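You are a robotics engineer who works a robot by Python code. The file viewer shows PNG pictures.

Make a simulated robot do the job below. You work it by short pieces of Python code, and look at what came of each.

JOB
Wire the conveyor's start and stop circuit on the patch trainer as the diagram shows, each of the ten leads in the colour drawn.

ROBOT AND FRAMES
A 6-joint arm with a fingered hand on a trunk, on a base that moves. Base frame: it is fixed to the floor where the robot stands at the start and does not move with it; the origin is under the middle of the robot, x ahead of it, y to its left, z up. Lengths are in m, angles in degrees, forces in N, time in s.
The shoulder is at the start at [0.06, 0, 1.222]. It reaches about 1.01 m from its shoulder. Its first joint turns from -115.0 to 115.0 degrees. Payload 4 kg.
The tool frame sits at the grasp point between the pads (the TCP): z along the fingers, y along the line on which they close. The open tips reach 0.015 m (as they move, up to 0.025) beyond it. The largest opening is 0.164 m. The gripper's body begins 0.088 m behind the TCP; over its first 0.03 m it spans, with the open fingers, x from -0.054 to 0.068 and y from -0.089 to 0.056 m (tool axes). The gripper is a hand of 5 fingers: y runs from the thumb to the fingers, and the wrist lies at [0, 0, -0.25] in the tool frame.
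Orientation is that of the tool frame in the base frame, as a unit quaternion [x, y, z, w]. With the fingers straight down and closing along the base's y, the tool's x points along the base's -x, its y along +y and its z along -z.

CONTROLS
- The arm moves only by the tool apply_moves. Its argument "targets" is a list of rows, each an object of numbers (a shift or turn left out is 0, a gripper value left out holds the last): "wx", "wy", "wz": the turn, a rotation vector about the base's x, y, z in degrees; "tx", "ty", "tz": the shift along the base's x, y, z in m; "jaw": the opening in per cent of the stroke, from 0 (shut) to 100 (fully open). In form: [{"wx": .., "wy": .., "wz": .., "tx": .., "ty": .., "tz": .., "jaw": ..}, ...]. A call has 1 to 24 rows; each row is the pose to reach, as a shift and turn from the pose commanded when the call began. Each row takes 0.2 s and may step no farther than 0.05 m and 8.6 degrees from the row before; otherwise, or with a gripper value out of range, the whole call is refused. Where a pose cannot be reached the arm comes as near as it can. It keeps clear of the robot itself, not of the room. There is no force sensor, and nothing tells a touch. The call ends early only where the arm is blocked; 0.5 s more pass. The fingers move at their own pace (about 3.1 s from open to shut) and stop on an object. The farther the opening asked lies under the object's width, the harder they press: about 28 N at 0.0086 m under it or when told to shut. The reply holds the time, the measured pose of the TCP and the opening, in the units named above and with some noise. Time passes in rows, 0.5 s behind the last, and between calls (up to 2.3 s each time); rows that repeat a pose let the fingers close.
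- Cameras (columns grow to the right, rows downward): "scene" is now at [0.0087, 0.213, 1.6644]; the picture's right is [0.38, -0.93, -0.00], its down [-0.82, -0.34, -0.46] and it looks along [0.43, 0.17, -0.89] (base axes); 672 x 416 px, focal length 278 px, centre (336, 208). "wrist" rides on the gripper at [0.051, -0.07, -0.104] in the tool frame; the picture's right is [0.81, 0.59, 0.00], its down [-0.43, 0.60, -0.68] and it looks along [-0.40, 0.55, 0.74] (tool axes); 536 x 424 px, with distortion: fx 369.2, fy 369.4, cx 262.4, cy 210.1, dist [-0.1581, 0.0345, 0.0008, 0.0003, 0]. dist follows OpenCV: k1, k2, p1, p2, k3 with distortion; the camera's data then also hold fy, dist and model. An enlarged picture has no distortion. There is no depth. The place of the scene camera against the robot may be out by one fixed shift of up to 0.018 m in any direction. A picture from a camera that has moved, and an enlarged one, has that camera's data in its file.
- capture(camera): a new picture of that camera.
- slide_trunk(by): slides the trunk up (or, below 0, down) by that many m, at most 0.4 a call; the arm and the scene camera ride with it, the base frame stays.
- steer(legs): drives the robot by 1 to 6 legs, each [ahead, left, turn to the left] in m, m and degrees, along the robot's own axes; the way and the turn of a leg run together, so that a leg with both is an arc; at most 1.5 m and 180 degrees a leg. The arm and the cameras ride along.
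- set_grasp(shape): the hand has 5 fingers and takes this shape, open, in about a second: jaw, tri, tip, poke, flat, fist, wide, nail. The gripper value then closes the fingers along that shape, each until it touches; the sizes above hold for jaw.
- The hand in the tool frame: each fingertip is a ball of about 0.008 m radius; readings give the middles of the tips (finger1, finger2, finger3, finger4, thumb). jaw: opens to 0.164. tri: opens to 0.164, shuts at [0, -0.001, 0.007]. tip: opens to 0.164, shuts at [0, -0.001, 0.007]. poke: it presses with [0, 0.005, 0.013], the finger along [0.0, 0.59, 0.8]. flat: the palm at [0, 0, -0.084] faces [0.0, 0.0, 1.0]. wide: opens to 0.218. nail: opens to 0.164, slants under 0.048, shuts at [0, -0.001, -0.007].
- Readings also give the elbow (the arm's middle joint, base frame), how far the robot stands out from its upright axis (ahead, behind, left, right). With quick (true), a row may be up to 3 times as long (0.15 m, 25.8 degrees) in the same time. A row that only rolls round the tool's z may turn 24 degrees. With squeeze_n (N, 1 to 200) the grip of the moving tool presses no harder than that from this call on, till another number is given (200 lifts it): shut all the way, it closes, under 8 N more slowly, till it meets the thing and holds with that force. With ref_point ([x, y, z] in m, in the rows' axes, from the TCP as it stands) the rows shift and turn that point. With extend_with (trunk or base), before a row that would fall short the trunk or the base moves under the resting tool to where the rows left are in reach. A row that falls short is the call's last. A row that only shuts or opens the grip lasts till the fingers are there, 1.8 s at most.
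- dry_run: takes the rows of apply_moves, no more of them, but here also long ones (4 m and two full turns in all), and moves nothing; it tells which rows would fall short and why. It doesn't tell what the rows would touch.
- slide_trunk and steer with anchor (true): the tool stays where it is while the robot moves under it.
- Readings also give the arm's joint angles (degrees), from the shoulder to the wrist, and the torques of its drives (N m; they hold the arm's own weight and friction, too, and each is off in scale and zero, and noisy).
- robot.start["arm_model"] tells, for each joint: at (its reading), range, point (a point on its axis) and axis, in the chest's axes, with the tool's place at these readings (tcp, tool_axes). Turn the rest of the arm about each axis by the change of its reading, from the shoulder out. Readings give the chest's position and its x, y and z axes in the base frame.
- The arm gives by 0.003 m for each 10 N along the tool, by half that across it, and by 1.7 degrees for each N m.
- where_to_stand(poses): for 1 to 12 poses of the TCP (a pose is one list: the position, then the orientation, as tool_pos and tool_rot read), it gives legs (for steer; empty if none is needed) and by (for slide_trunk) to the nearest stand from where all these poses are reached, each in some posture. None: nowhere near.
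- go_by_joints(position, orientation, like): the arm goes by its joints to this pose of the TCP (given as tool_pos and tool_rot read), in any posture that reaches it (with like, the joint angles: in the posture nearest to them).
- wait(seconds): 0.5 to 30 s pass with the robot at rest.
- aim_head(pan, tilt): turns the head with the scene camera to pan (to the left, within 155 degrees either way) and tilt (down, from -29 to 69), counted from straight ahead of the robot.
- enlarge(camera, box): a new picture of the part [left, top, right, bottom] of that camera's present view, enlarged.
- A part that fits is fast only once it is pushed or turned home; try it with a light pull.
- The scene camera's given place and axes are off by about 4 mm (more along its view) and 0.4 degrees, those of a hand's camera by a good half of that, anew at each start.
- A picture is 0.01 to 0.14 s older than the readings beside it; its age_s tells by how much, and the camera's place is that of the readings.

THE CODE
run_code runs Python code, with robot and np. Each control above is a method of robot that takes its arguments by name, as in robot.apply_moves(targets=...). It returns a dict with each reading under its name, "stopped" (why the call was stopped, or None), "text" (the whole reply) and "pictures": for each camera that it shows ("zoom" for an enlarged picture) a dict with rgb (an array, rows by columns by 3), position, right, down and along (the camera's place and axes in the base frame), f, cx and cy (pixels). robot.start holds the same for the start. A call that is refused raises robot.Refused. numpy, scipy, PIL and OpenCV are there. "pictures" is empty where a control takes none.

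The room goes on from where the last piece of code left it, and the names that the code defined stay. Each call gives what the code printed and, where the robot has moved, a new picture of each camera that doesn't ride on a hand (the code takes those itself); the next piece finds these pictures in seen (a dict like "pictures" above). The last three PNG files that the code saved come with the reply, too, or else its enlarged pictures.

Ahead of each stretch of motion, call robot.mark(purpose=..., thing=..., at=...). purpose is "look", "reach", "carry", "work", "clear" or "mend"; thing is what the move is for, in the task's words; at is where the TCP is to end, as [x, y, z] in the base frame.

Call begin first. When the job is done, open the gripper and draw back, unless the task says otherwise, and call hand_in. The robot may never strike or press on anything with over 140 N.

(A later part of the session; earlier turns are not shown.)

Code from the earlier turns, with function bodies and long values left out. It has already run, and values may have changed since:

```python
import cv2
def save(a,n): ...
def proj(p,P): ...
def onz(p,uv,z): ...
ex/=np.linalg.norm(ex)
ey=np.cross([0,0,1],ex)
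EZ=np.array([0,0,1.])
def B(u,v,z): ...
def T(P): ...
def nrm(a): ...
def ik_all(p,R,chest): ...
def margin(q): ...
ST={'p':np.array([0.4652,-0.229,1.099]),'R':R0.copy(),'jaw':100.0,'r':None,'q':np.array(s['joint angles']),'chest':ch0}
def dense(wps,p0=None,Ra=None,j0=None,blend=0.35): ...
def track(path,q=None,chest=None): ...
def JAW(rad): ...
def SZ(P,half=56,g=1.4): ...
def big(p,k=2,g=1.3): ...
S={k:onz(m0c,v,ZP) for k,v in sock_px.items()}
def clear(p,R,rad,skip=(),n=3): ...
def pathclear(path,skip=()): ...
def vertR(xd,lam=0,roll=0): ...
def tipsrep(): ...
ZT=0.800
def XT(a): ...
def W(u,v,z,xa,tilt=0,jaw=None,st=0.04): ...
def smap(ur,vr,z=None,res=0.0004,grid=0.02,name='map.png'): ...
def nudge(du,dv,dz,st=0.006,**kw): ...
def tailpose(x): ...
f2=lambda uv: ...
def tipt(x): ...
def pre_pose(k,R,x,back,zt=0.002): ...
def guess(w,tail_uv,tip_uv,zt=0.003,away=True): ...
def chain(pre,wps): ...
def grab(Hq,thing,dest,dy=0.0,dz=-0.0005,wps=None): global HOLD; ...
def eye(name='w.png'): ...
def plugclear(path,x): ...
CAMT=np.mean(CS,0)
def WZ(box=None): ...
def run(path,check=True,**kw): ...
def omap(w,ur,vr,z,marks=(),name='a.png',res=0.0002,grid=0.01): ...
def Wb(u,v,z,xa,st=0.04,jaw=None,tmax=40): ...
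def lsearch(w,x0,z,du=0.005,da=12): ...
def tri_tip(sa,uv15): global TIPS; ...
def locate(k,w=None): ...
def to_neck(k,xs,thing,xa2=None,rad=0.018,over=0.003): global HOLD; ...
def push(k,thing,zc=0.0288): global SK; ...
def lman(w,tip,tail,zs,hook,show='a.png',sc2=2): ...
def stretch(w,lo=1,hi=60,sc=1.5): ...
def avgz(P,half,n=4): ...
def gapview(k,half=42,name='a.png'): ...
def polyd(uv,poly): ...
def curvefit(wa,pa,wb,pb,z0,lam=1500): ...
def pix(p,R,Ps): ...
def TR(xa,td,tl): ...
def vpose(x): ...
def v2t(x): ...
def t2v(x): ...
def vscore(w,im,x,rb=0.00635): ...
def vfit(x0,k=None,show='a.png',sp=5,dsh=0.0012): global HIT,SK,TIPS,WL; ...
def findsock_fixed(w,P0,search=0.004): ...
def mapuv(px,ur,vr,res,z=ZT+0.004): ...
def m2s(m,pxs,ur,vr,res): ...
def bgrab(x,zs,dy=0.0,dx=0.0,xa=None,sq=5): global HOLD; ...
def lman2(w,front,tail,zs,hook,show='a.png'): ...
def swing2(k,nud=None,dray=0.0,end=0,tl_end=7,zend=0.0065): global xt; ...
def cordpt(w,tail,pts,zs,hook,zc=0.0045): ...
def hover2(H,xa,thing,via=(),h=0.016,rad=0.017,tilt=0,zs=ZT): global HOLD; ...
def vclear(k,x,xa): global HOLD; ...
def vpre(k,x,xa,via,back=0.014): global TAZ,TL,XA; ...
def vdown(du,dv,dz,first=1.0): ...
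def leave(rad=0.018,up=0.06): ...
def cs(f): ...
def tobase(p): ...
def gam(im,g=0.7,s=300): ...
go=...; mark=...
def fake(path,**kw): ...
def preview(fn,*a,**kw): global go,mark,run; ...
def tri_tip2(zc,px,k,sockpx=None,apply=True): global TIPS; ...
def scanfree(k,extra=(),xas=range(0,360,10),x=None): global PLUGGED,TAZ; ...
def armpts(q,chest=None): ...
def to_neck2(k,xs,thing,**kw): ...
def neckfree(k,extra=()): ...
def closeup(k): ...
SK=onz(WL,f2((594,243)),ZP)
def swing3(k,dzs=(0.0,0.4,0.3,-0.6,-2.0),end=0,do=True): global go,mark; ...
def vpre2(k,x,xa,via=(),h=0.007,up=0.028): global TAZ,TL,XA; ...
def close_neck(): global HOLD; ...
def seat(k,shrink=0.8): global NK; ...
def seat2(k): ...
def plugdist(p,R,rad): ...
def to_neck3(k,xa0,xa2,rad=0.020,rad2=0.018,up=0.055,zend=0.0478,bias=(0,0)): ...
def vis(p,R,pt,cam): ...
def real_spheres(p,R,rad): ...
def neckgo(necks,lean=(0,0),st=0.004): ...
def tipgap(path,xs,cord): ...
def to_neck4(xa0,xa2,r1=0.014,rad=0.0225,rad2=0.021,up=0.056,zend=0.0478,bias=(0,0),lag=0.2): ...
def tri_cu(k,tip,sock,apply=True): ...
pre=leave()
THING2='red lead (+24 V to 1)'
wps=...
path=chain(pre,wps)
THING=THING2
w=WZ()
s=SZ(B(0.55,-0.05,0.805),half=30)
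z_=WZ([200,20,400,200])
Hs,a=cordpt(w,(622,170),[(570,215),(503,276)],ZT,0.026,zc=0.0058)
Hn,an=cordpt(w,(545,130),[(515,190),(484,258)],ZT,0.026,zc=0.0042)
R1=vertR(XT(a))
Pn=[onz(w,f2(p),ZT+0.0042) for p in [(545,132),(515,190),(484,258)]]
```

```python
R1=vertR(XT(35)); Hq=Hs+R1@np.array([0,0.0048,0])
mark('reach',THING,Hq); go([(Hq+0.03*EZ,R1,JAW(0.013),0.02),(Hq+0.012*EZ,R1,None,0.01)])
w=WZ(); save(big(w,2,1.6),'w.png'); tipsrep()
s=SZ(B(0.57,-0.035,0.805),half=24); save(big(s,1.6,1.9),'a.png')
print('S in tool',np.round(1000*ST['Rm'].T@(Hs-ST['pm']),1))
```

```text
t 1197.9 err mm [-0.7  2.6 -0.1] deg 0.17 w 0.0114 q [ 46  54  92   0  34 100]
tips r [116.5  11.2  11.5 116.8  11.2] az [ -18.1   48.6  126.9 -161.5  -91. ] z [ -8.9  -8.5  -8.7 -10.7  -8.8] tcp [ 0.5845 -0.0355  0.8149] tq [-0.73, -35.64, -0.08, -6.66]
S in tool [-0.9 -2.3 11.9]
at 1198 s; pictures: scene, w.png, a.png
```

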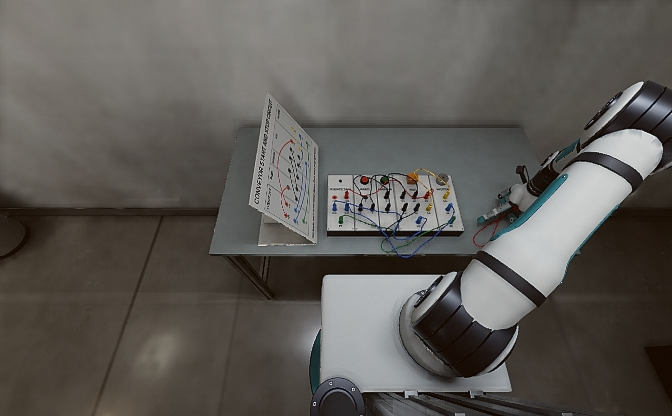

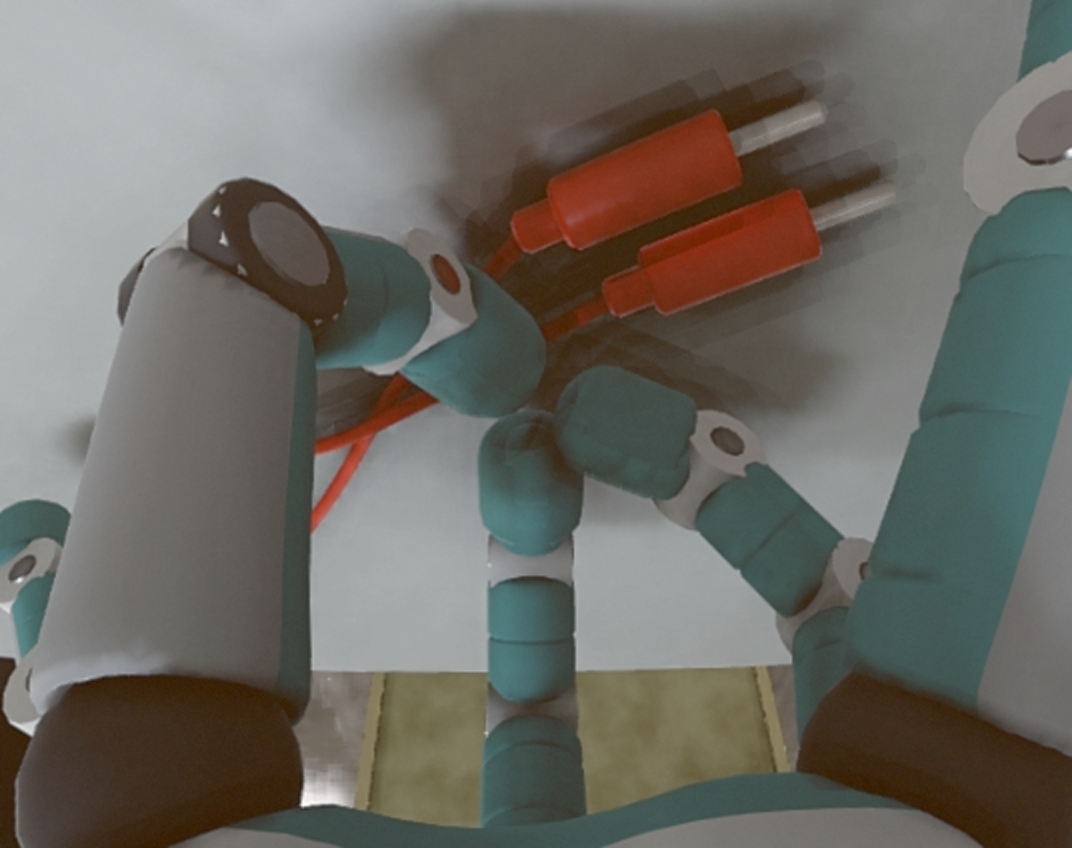

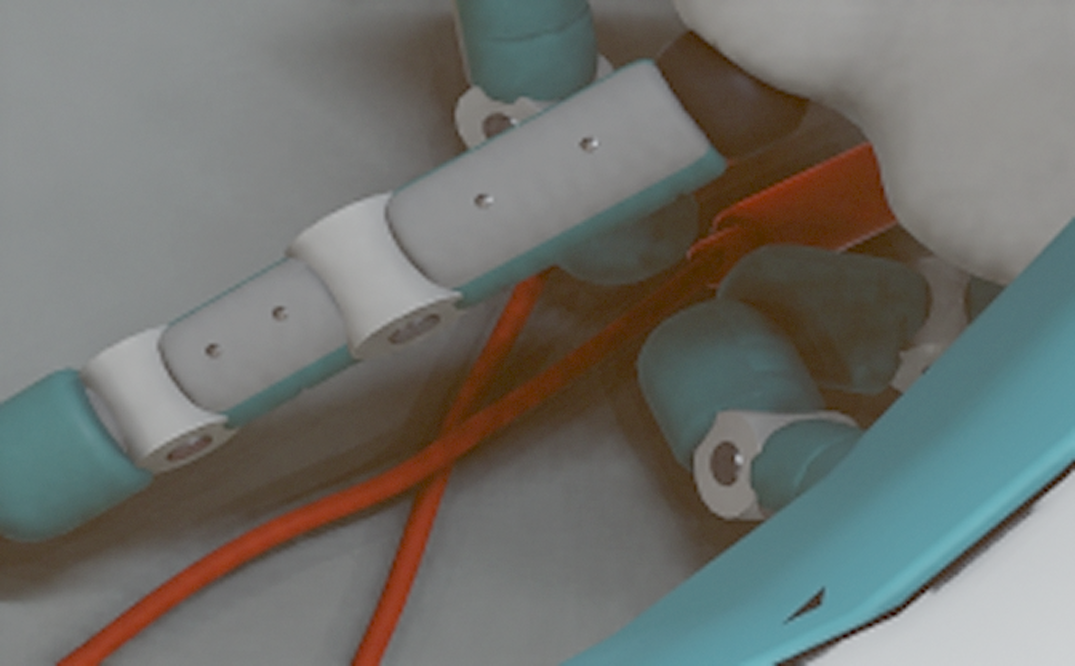

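```python
Hs,a=cordpt(w,(608,299),[(575,317),(545,334),(430,398)],ZT,0.026,zc=0.0058)
Pn=[onz(w,f2(p),ZT+0.0042) for p in [(515,240),(488,272),(400,388)]]; print(np.round(1000*(np.array(Pn)-ST['pm'])@ST['Rm'],1))
for z in (1.1,1.2,1.3,1.33):
    for uv in ((0.55,0.0),(0.45,0.15),(0.35,0.22),(0.3,0.22)):
        wp=Wb(uv[0],uv[1],z,60); print(z,uv,round(np.degrees(np.arccos(-wp[1][2,2]))),round(max([margin(q) for q in ik_all(wp[0],wp[1],ST['chest'])]+[-99]),1))
```

```text
hook [ 0.5828 -0.0327  0.803 ] cord dir 34 s [ 8. 15. 22. 50.] in tool [ 0.2 -3.3 11.9]
[[ 11.2 -22.   10.6]
 [  3.4 -19.6  10.6]
 [-28.1  -8.4  10.7]]
1.1 (0.55, 0.0) 0 18.2
1.1 (0.45, 0.15) 2 14.3
1.1 (0.35, 0.22) 4 13.6
1.1 (0.3, 0.22) 4 15.0
1.2 (0.55, 0.0) 6 13.5
1.2 (0.45, 0.15) 10 13.8
1.2 (0.35, 0.22) 12 13.8
1.2 (0.3, 0.22) 12 14.9
1.3 (0.55, 0.0) 16 13.1
1.3 (0.45, 0.15) 20 14.9
1.3 (0.35, 0.22) 20 12.4
1.3 (0.3, 0.22) 20 13.3
1.33 (0.55, 0.0) 20 14.2
1.33 (0.45, 0.15) 22 13.5
1.33 (0.35, 0.22) 24 14.3
1.33 (0.3, 0.22) 22 12.0
at 1198 s; pictures: none, as the robot has not moved
```

```python
k='+24L'
grab(Hs,THING,S[k]+0.06*EZ,dy=0.0032,wps=[W(0.575,-0.04,0.90,35,st=0.025)])
w=eye(); tipsrep(); s=SZ(B(0.54,-0.06,0.83),half=50); save(big(s,1.6,1.7),'a.png')
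```

```text
t 1199.8 err mm [-1.2  1.5  1.2] deg 0.26 w 0.0 q [ 46  55  91   0  34 100]
tips r [118.2   5.9   8.2 119.4   7.9] az [ -17.5   41.6  136.  -162.1  -86.4] z [-10.9  -4.   -3.7 -10.4  -4.7] tcp [ 0.5841 -0.0364  0.8037] tq [-0.98, -33.2, -0.02, -5.92]
t 1201.8 err mm [ 0.6 -1.   0.6] deg 0.23 w 0.0 q [ 45  42  97   0  40 100]
tips r [97.5  7.8  6.8 99.   7.4] az [ -17.7   41.9  138.6 -162.3  -89.2] z [ 3.  -3.2 -4.6  3.1 -5.1] tcp [ 0.5756 -0.041   0.9006] tq [-0.75, -31.56, -0.32, -8.22]
at 1205 s; pictures: scene, w.png, a.png
```

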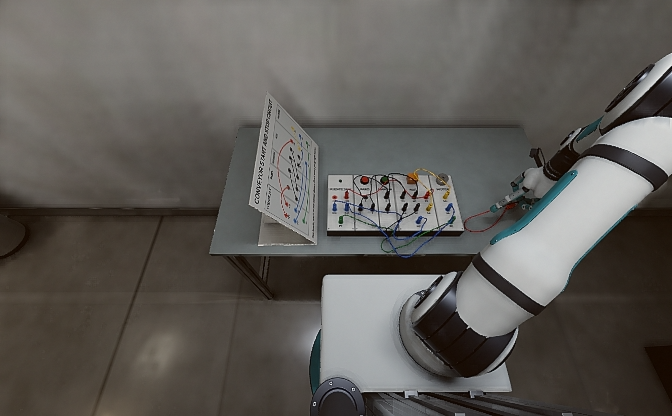

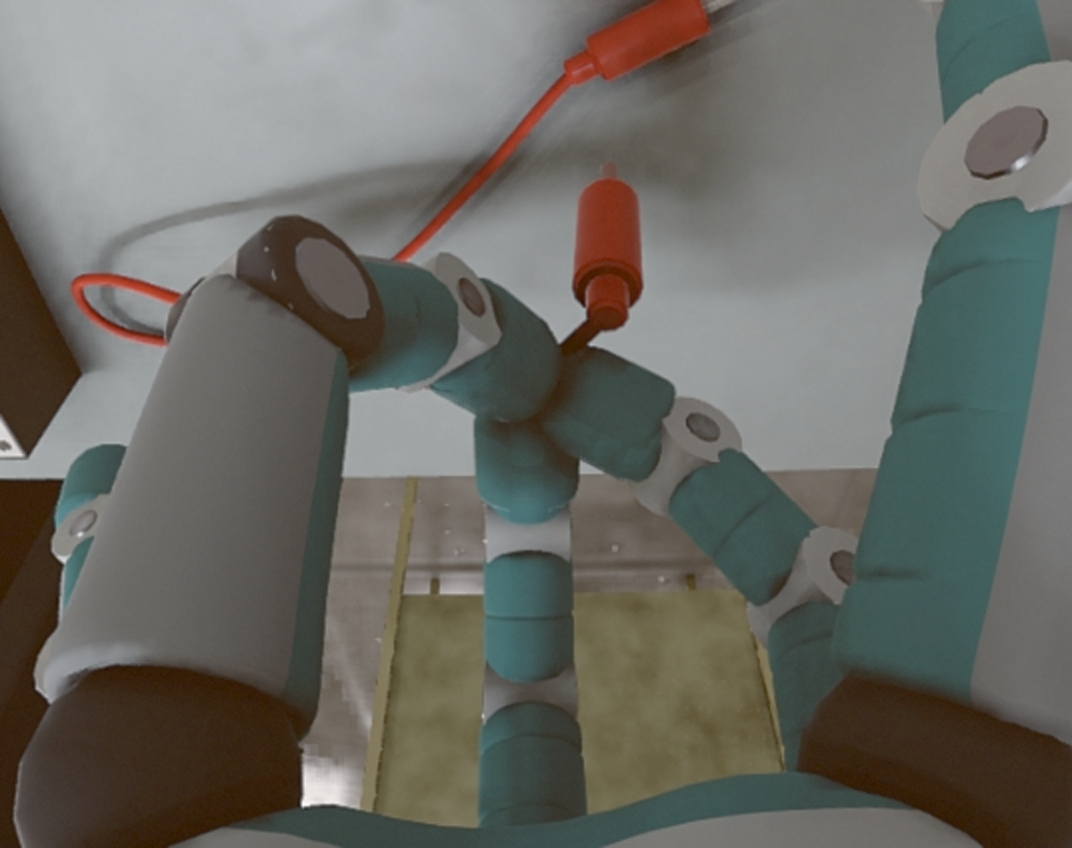

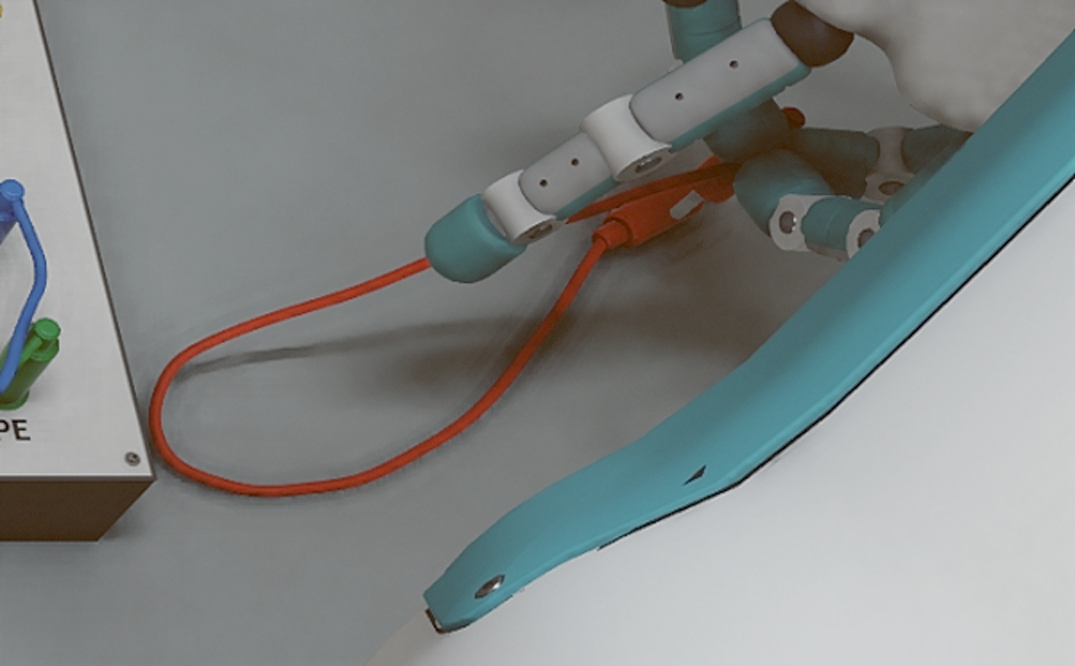

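```python
xt=vfit(guess(w,f2((607,316)),f2((609,163)),0.008,True),sp=6)
print([(xa,vclear(k,xt,xa)[0][:3]) for xa in range(0,360,5) if vclear(k,xt,xa)[0][0]>0.002])
neckfree(k); neckfree('1',extra=('+24L',))
```

```text
tail [18.  -4.   2.5] droop,az [85.6  2.2] sc 1.33 lean 4.4 dir 31
[(75, (0.0024, 'plug 0VL', 'tip126')), (80, (0.0051, 'plug 0VL', 'tip126')), (85, (0.0072, 'plug +24R', 'f54')), (90, (0.0063, 'plug +24R', 'f54')), (95, (0.0057, 'plug +24R', 'f54')), (100, (0.0055, 'plug +24R', 'f54')), (105, (0.0037, 'plug +24R', 'f126')), (200, (0.0029, 'card', 'tip-18')), (205, (0.0028, 'plug +24R', 'tip270')), (210, (0.0022, 'plug +24R', 'tip270')), (230, (0.0028, 'plug +24R', 'f270')), (235, (0.0041, 'plug +24R', 'f270')), (240, (0.0059, 'plug +24R', 'f270')), (245, (0.0072, 'plug +24R', 'f270')), (250, (0.0054, 'plug +24R', 'f270')), (280, (0.0025, 'plug +24R', 'f270')), (300, (0.0027, 'plug 0VR', 'tip-18')), (325, (0.0023, 'plug 0VL', 'f54')), (330, (0.0027, 'plug 0VL', 'f54'))]
neck +24L () [(45, 3.2), (65, 3.4), (70, 4.6), (75, 6.0), (80, 7.7), (85, 9.6), (90, 11.7), (95, 9.8), (100, 7.9), (105, 6.2), (135, 3.1), (190, 5.1), (195, 8.6), (200, 12.6), (205, 14.3), (210, 16.3), (215, 18.5), (220, 16.3), (225, 12.9), (230, 11.5), (235, 12.3), (240, 12.2), (245, 10.9), (250, 8.3), (280, 7.2), (285, 8.1), (290, 9.3), (295, 10.8), (300, 6.8), (325, 4.4), (330, 7.8), (335, 8.6), (340, 9.9), (345, 8.6), (350, 5.1)]
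neck 1 ('+24L',) [(0, 11.1), (5, 9.8), (30, 5.0), (35, 5.0), (40, 5.9), (65, 4.8), (70, 8.7), (75, 8.8), (80, 10.1), (85, 12.5), (90, 15.9), (95, 19.0), (100, 19.0), (105, 19.0), (110, 19.0), (115, 19.0), (120, 19.0), (125, 19.0), (130, 17.8), (135, 15.9), (140, 14.3), (145, 13.1), (150, 7.9), (180, 8.4), (185, 5.6), (210, 6.0), (215, 12.3), (220, 14.2), (225, 9.5), (230, 5.5), (235, 5.0), (240, 5.0), (245, 5.0), (250, 5.0), (255, 6.3), (260, 11.1), (265, 17.5), (270, 15.7), (275, 12.4), (280, 10.0), (285, 8.8), (290, 8.7), (295, 6.5), (320, 4.2), (325, 11.2), (330, 11.9), (335, 8.2), (340, 6.2), (345, 6.3), (350, 8.6), (355, 10.0)]
at 1208 s; pictures: a.png
```

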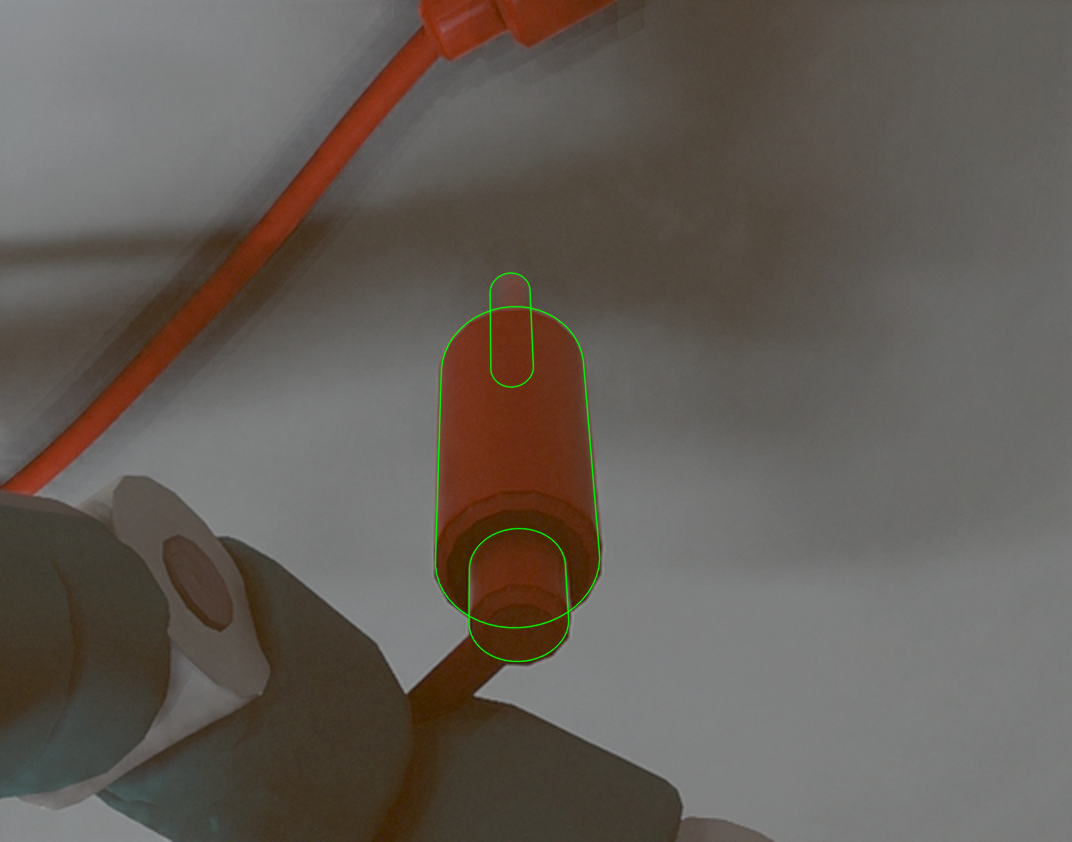

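```python
via1=[Wb(0.565,0.02,0.99,55,st=0.03),Wb(0.54,0.16,1.05,95,st=0.03),Wb(0.44,0.255,1.07,140,st=0.03),Wb(0.30,0.28,1.06,175,st=0.03),Wb(0.15,0.265,1.05,195,st=0.03)]
p1=dense(via1); print(len(p1),track(p1)[1:],pathclear(p1),[round(np.degrees(np.arccos(-w_[1][2,2]))) for w_ in via1])
via2=[Wb(0.06,0.18,1.03,220,st=0.03),W(0.012,0.07,0.99,240,st=0.025)]
R1=vertR(XT(242)); P1=pre_pose(k,R1,xt,0.0)+EZ*0.007
p2=chain(p1,via2+[(P1+EZ*0.04,R1,None,0.018),(P1,R1,None,0.01)])[len(p1):]
print(len(p2),track(p1+p2)[1:],pathclear(p2),plugclear(p2,xt),np.round(T(P1),4))
```

```text
25 (np.float64(5.893479937714204), np.float64(12.424268589371394)) [((0.0555, 'wall', 'f54'), 18), ((0.056, 'wall', 'f54'), 19)] [0, 2, 8, 6, 2]
17 (np.float64(6.109999657342932), np.float64(12.424268589371394)) [((0.018, 'plug +24R', 'tip270'), 16), ((0.0257, 'plug +24R', 'tip270'), 15)] [(0.007, 'box', 16), (0.0168, 'box', 15)] [-0.0052  0.0276  0.9078]
at 1208 s; pictures: none, as the robot has not moved
```

```python
mark('carry',THING,P1); run(p1)
w=eye(); m=smap((-0.05,0.65),(-0.05,0.38),res=0.0006)
```

```text
t 1215.3 err mm [0.  0.4 0.5] deg 0.45 w 0.0 q [ -2  50  59   0  69 -12]
at 1220 s; pictures: scene, w.png, map.png
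```

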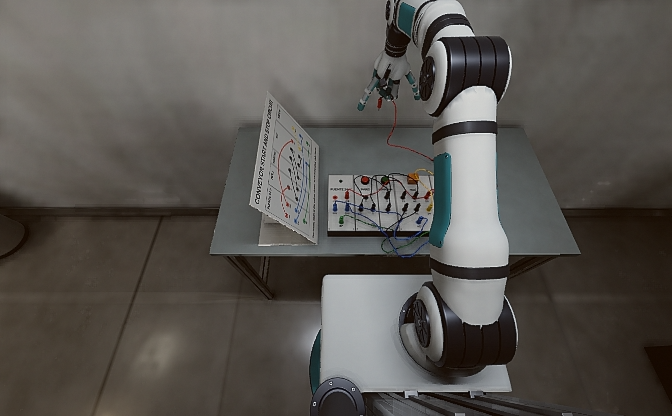

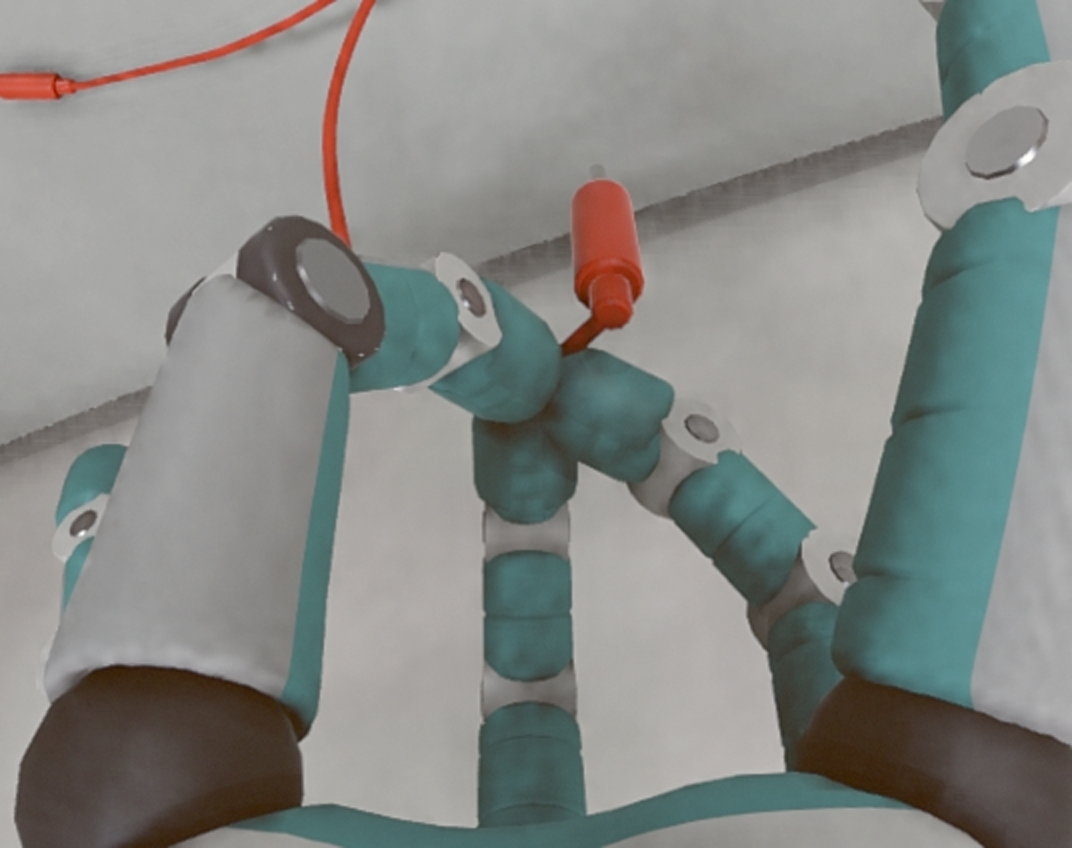

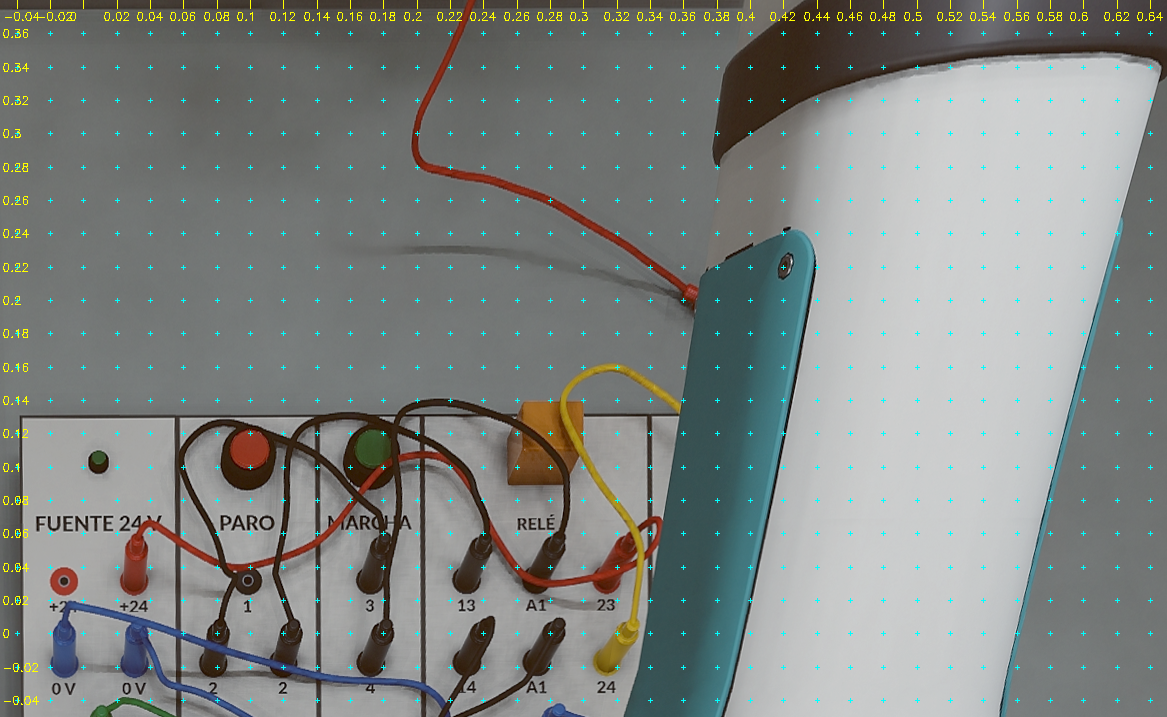

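```python
via2=[Wb(0.075,0.24,1.045,212,st=0.03),W(0.02,0.13,1.005,235,st=0.028),W(-0.002,0.05,0.968,242,st=0.022)]
R1=vertR(XT(242)); P1=pre_pose(k,R1,xt,0.0)+EZ*0.007
p2=dense(via2+[(P1+EZ*0.03,R1,None,0.016),(P1,R1,None,0.01)])
print(len(p2),track(p2)[1:],pathclear(p2),plugclear(p2,xt),np.round(T(P1),4))
XA=242; TL=0
mark('carry',THING,P1); run(p2)
w=eye(); m=smap((-0.05,0.45),(-0.05,0.33),res=0.0005)
```

```text
17 (np.float64(6.221729592485332), np.float64(12.608724051060463)) [((0.018, 'plug +24R', 'tip270'), 16), ((0.0257, 'plug +24R', 'tip270'), 15)] [(0.007, 'box', 16), (0.0169, 'box', 15)] [-0.0052  0.0276  0.9078]
t 1223.7 err mm [1.  0.9 0.6] deg 0.52 w 0.0 q [-21  35 110   1  35 -41]
at 1229 s; pictures: scene, w.png, map.png
```

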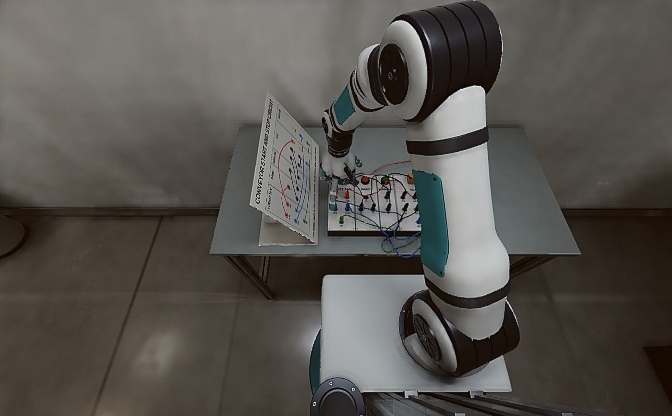

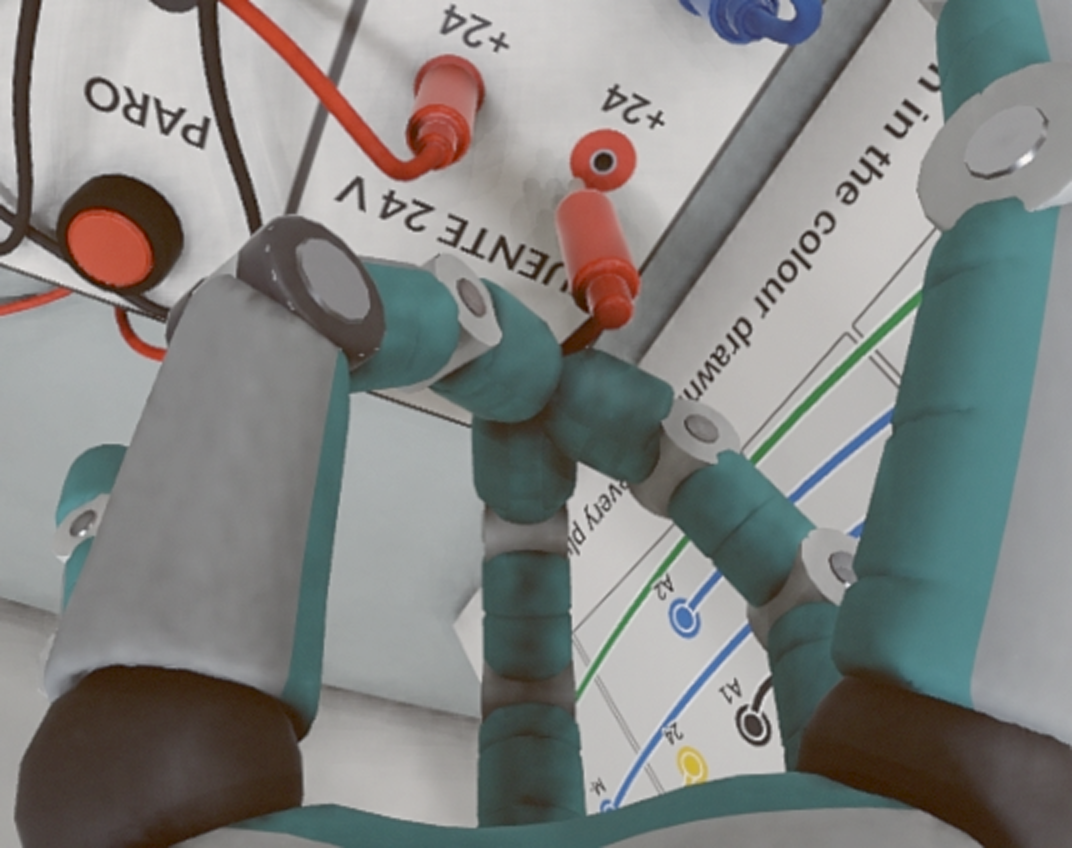

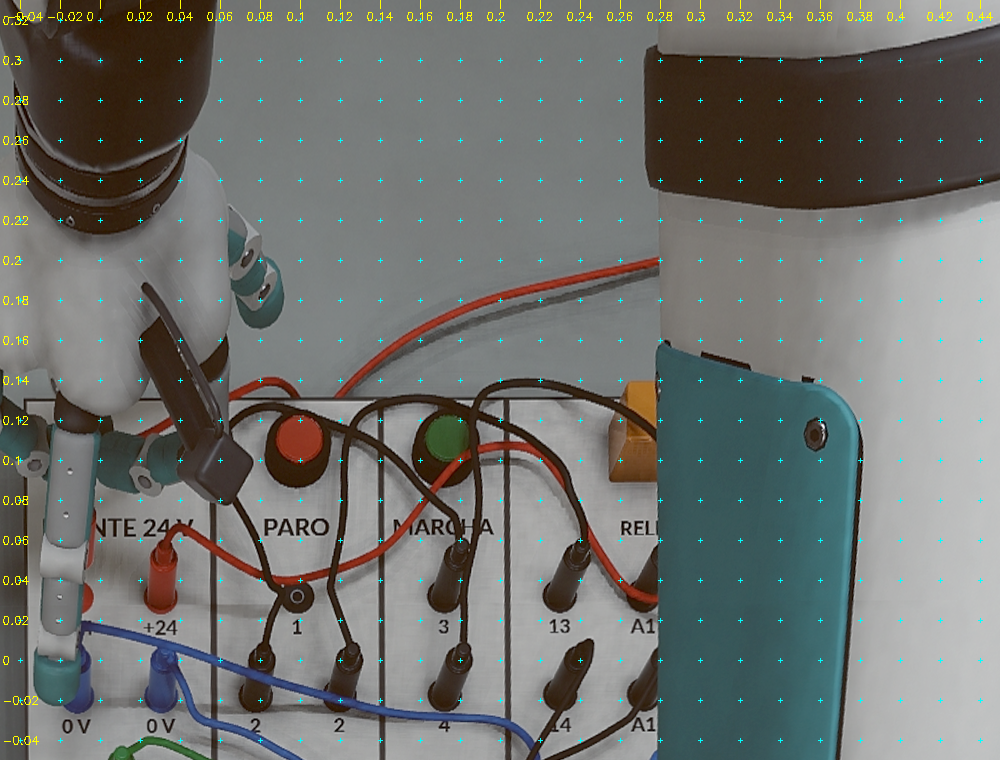

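```python
xt=vfit(guess(w,f2((612,314)),f2((574,178)),0.004,True),k,sp=5); xt=vfit(xt,k,sp=3); closeup(k)
```

```text
tail [18.6 -2.2  5.2] droop,az [  88.8 -150.2] sc 1.35 lean 1.0 dir 12
 sock off [-0.1 -0.1] r 8.03 ok 0.85 | tip-sock [2.  4.9 6.9] ray hit-sock [0.5 6.9] tcp-sock [ 8.1 22.2 63.9]
tail [18.5 -2.   5.6] droop,az [  88.8 -147. ] sc 1.36 lean 1.0 dir 8
 sock off [-0.1 -0.1] r 8.03 ok 0.85 | tip-sock [1.9 5.  6.5] ray hit-sock [0.5 6.9] tcp-sock [ 8.  22.2 63.9]
at 1229 s; pictures: a.png, b.png
```

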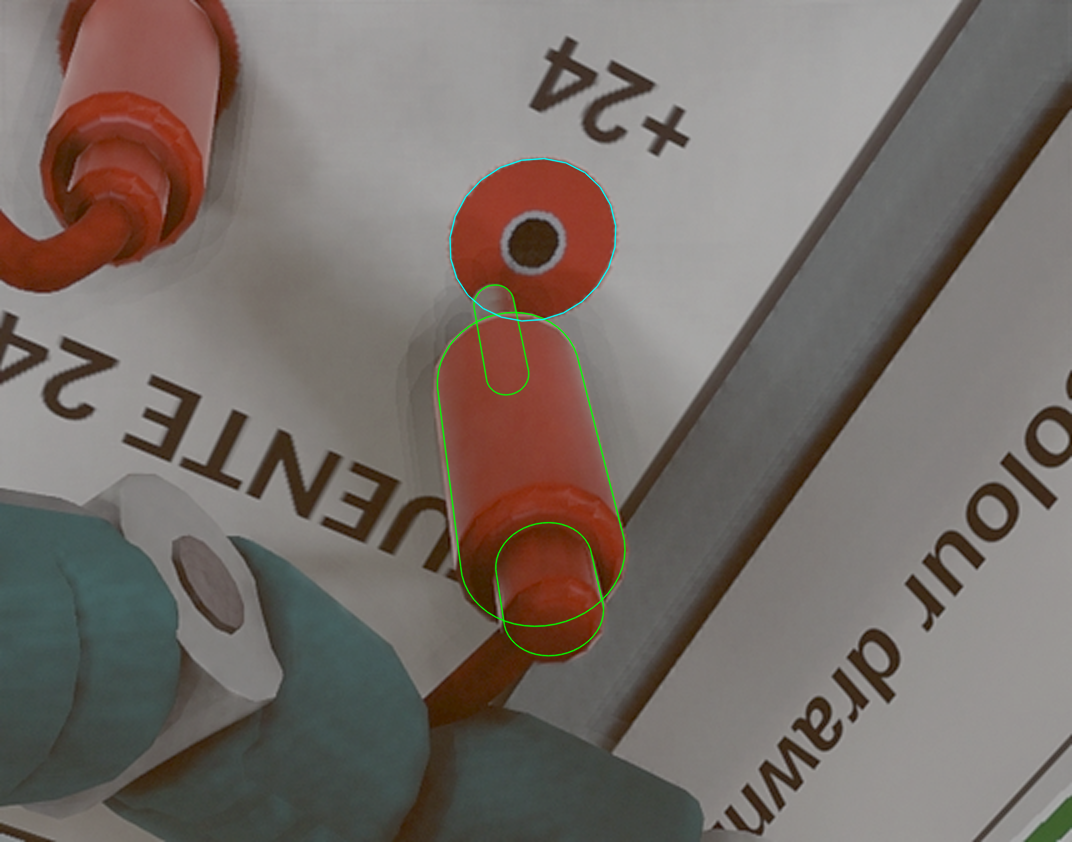

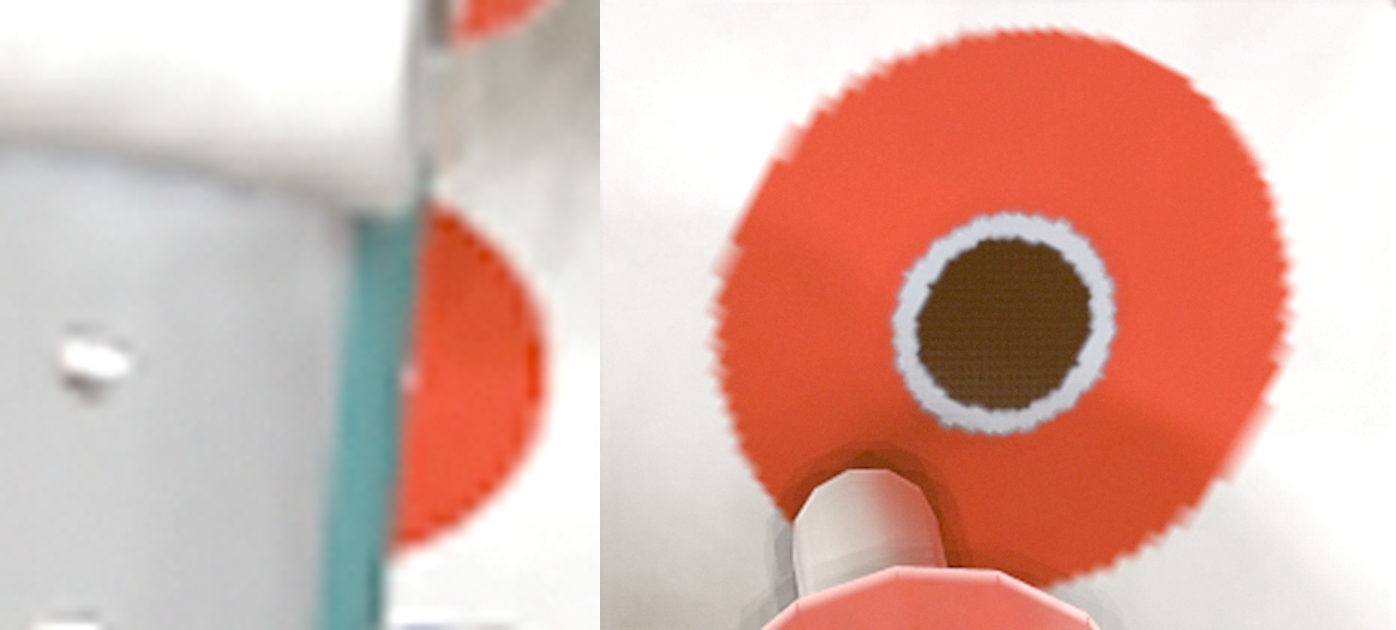

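```python
mark('work',THING,ST['p']+0.001*(-1.9*ex-5*ey-9*EZ))
nudge(-1.5,-4.6,-2.0,st=0.003)
for i in range(2): xt=vfit(xt,k,sp=4)
closeup(k)
```

```text
t 1229.7 err mm [-0.5  0.3  0.4] deg 0.51 w 0.0 q [-22  35 111   1  35 -40]
tail [18.6 -1.9  5.5] droop,az [  89.  -162.7] sc 1.37 lean 0.6 dir 25
 sock off [-0.8 -0.2] r 8.04 ok 0.71 | tip-sock [-0.9 -0.   4.3] ray hit-sock [-1.7  1. ] tcp-sock [ 5.7 17.1 61.7]
tail [18.5 -1.9  5.6] droop,az [  89. -161.] sc 1.38 lean 0.6 dir 22
 sock off [-0.8 -0.2] r 8.03 ok 0.71 | tip-sock [-0.9  0.   4.2] ray hit-sock [-1.7  1.1] tcp-sock [ 5.7 17.1 61.7]
at 1231 s; pictures: scene, a.png, b.png
```

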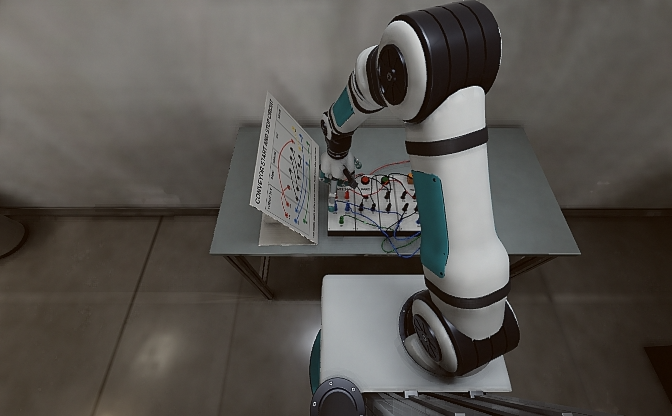

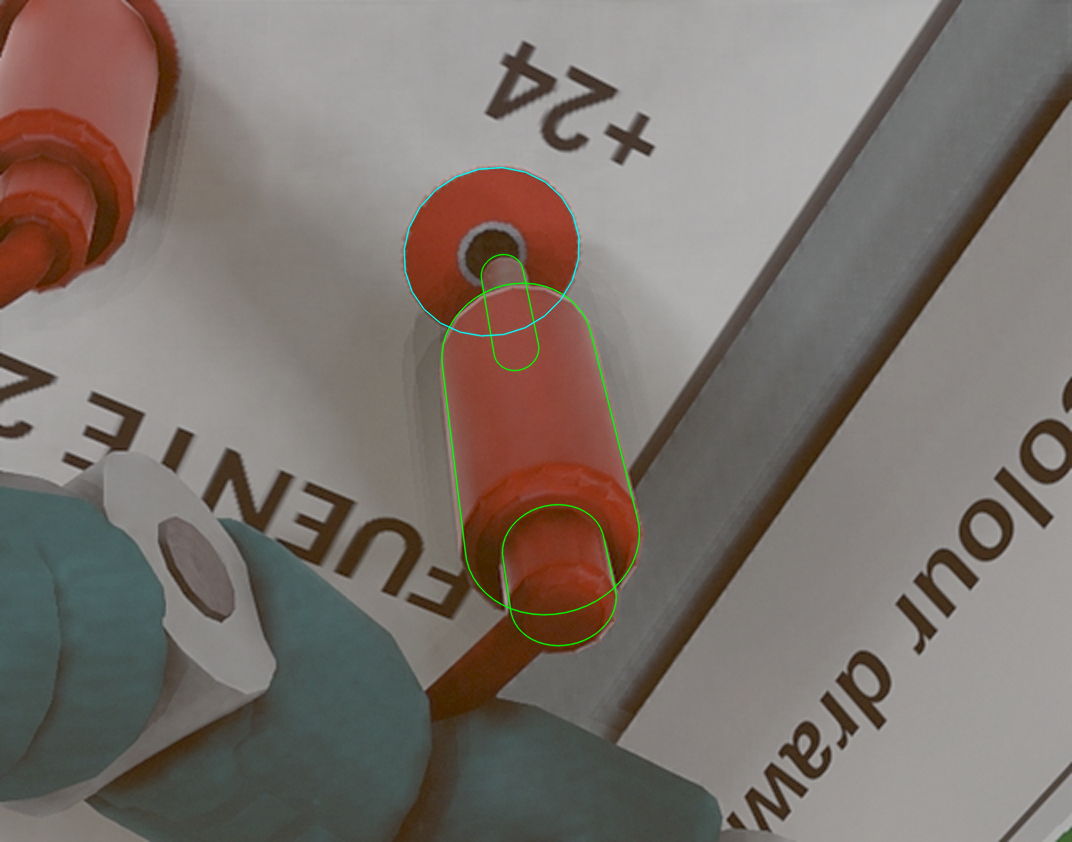

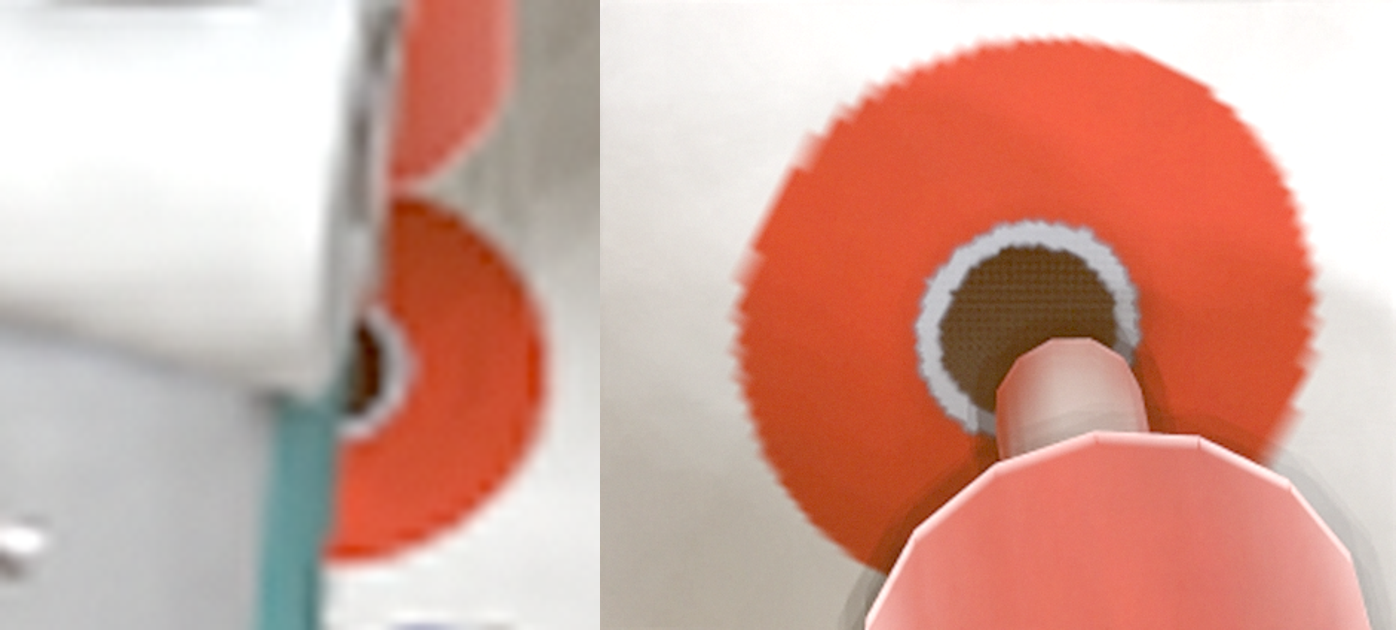

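```python
zs=[SZ(S[k]+np.array([0,0,0.02]),half=16) for i in range(3)]; zc=zs[0]; av=np.mean([z_['rgb'].astype(float) for z_ in zs],0)
cx_,cy_=np.round(proj(zc,S[k])).astype(int); K=8
c_=av[cy_-100:cy_+40,cx_-45:cx_+45]; c_=np.clip((c_-c_.min())/(np.percentile(c_,90)-c_.min()),0,1)**0.6*255
outs=[]
for dr in (0,-0.002):
    im=cv2.resize(c_.astype(np.uint8),None,fx=6,fy=6,interpolation=cv2.INTER_CUBIC)
    x_=xt.copy(); x_[:3]+=nrm(x_[:3]-CAMT)*dr; c,d=tailpose(x_); cw=ST['pm']+ST['Rm']@c+(S[k]-SK); dw=ST['Rm']@d
    th=np.linspace(0,2*np.pi,40); e1=nrm(np.cross(dw,ex)); e2=np.cross(dw,e1)
    for P_,r_,col in((S[k],0.008,(0,255,255)),(cw+0.0146*dw,0.00635,(0,255,0)),(cw+0.029*dw,0.002,(255,255,0))):
        uv=(proj(zc,P_+r_*(np.cos(th)[:,None]*e1+np.sin(th)[:,None]*e2))-[cx_-45,cy_-100]+0.5)*6-0.5
        cv2.polylines(im,[np.round(uv).astype(np.int32)],True,col,1)
    outs.append(im)
save(np.hstack(outs),'a.png')
```

```text
at 1231 s; pictures: a.png
```

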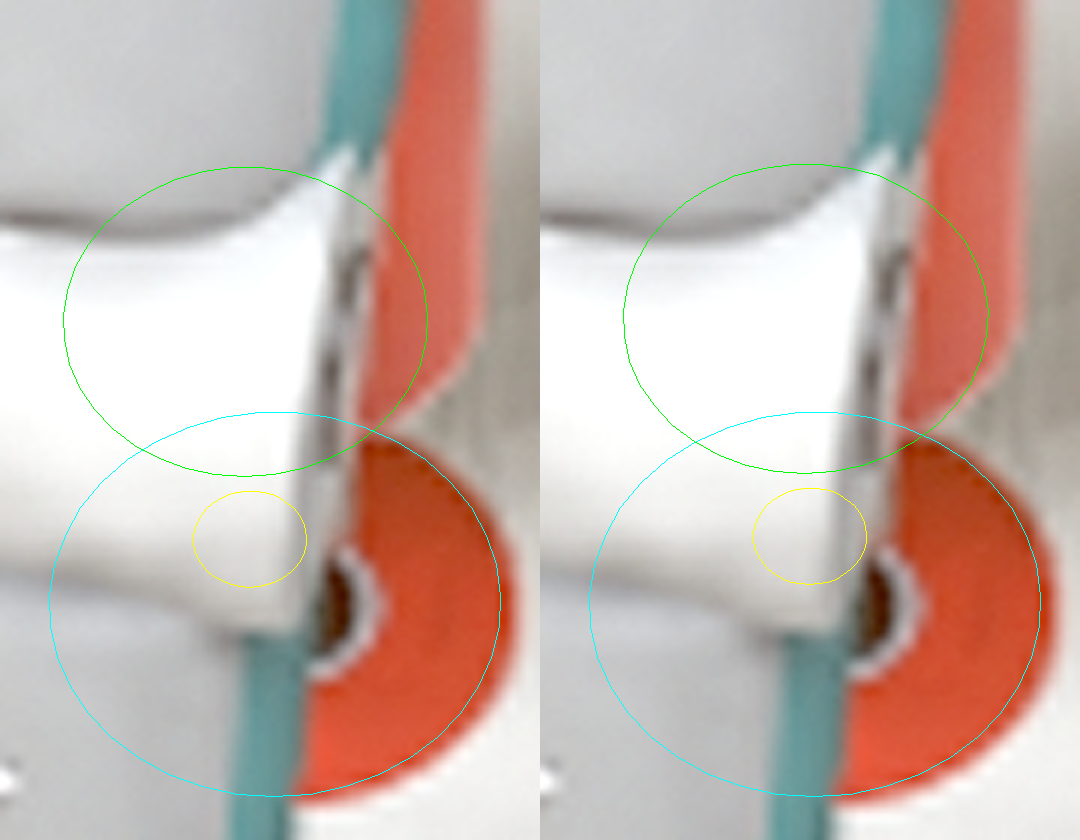

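```python
c,d=tailpose(xt); F=c+0.0146*d; r_=nrm(F-CAMT); tgt=np.array([302-15,287-5.])
best=min((np.linalg.norm((proj(zc,ST['pm']+ST['Rm']@(F+r_*dr)+(S[k]-SK))-[cx_-45,cy_-100]+0.5)*6-0.5-tgt),dr) for dr in np.arange(-0.009,0.004,0.0002)); print(best)
tip=tipt(xt); tip2=tip+nrm(tip-CAMT)*best[1]; print('tip-sock',np.round(1000*(T(ST['pm']+ST['Rm']@tip2)-T(SK)),1),'tail',np.round(1000*(xt[:3]+r_*best[1]),1))
DR=best[1]
```

```text
(np.float64(11.717262302399009), np.float64(-0.0059999999999999915))
tip-sock [ 0.7 -2.   9.7] tail [19.7 -4.4  0.3]
at 1231 s; pictures: none, as the robot has not moved
```

```python
nudge(-0.1,1.3,-4.6,st=0.0025)
xt=vfit(xt,k,sp=4); closeup(k)
```

```text
t 1231.4 err mm [0.6 0.  0.3] deg 0.46 w 0.0 q [-22  35 111   1  34 -40]
tail [18.4 -1.5  6.1] droop,az [  87.9 -101.5] sc 1.39 lean 2.1 dir -27
 sock off [0.3 0.8] r 8.02 ok 0.64 | tip-sock [ 0.  -0.7 -0.9] ray hit-sock [ 0.7 -1.6] tcp-sock [ 5.7 17.1 57. ]
at 1232 s; pictures: scene, a.png, b.png
```

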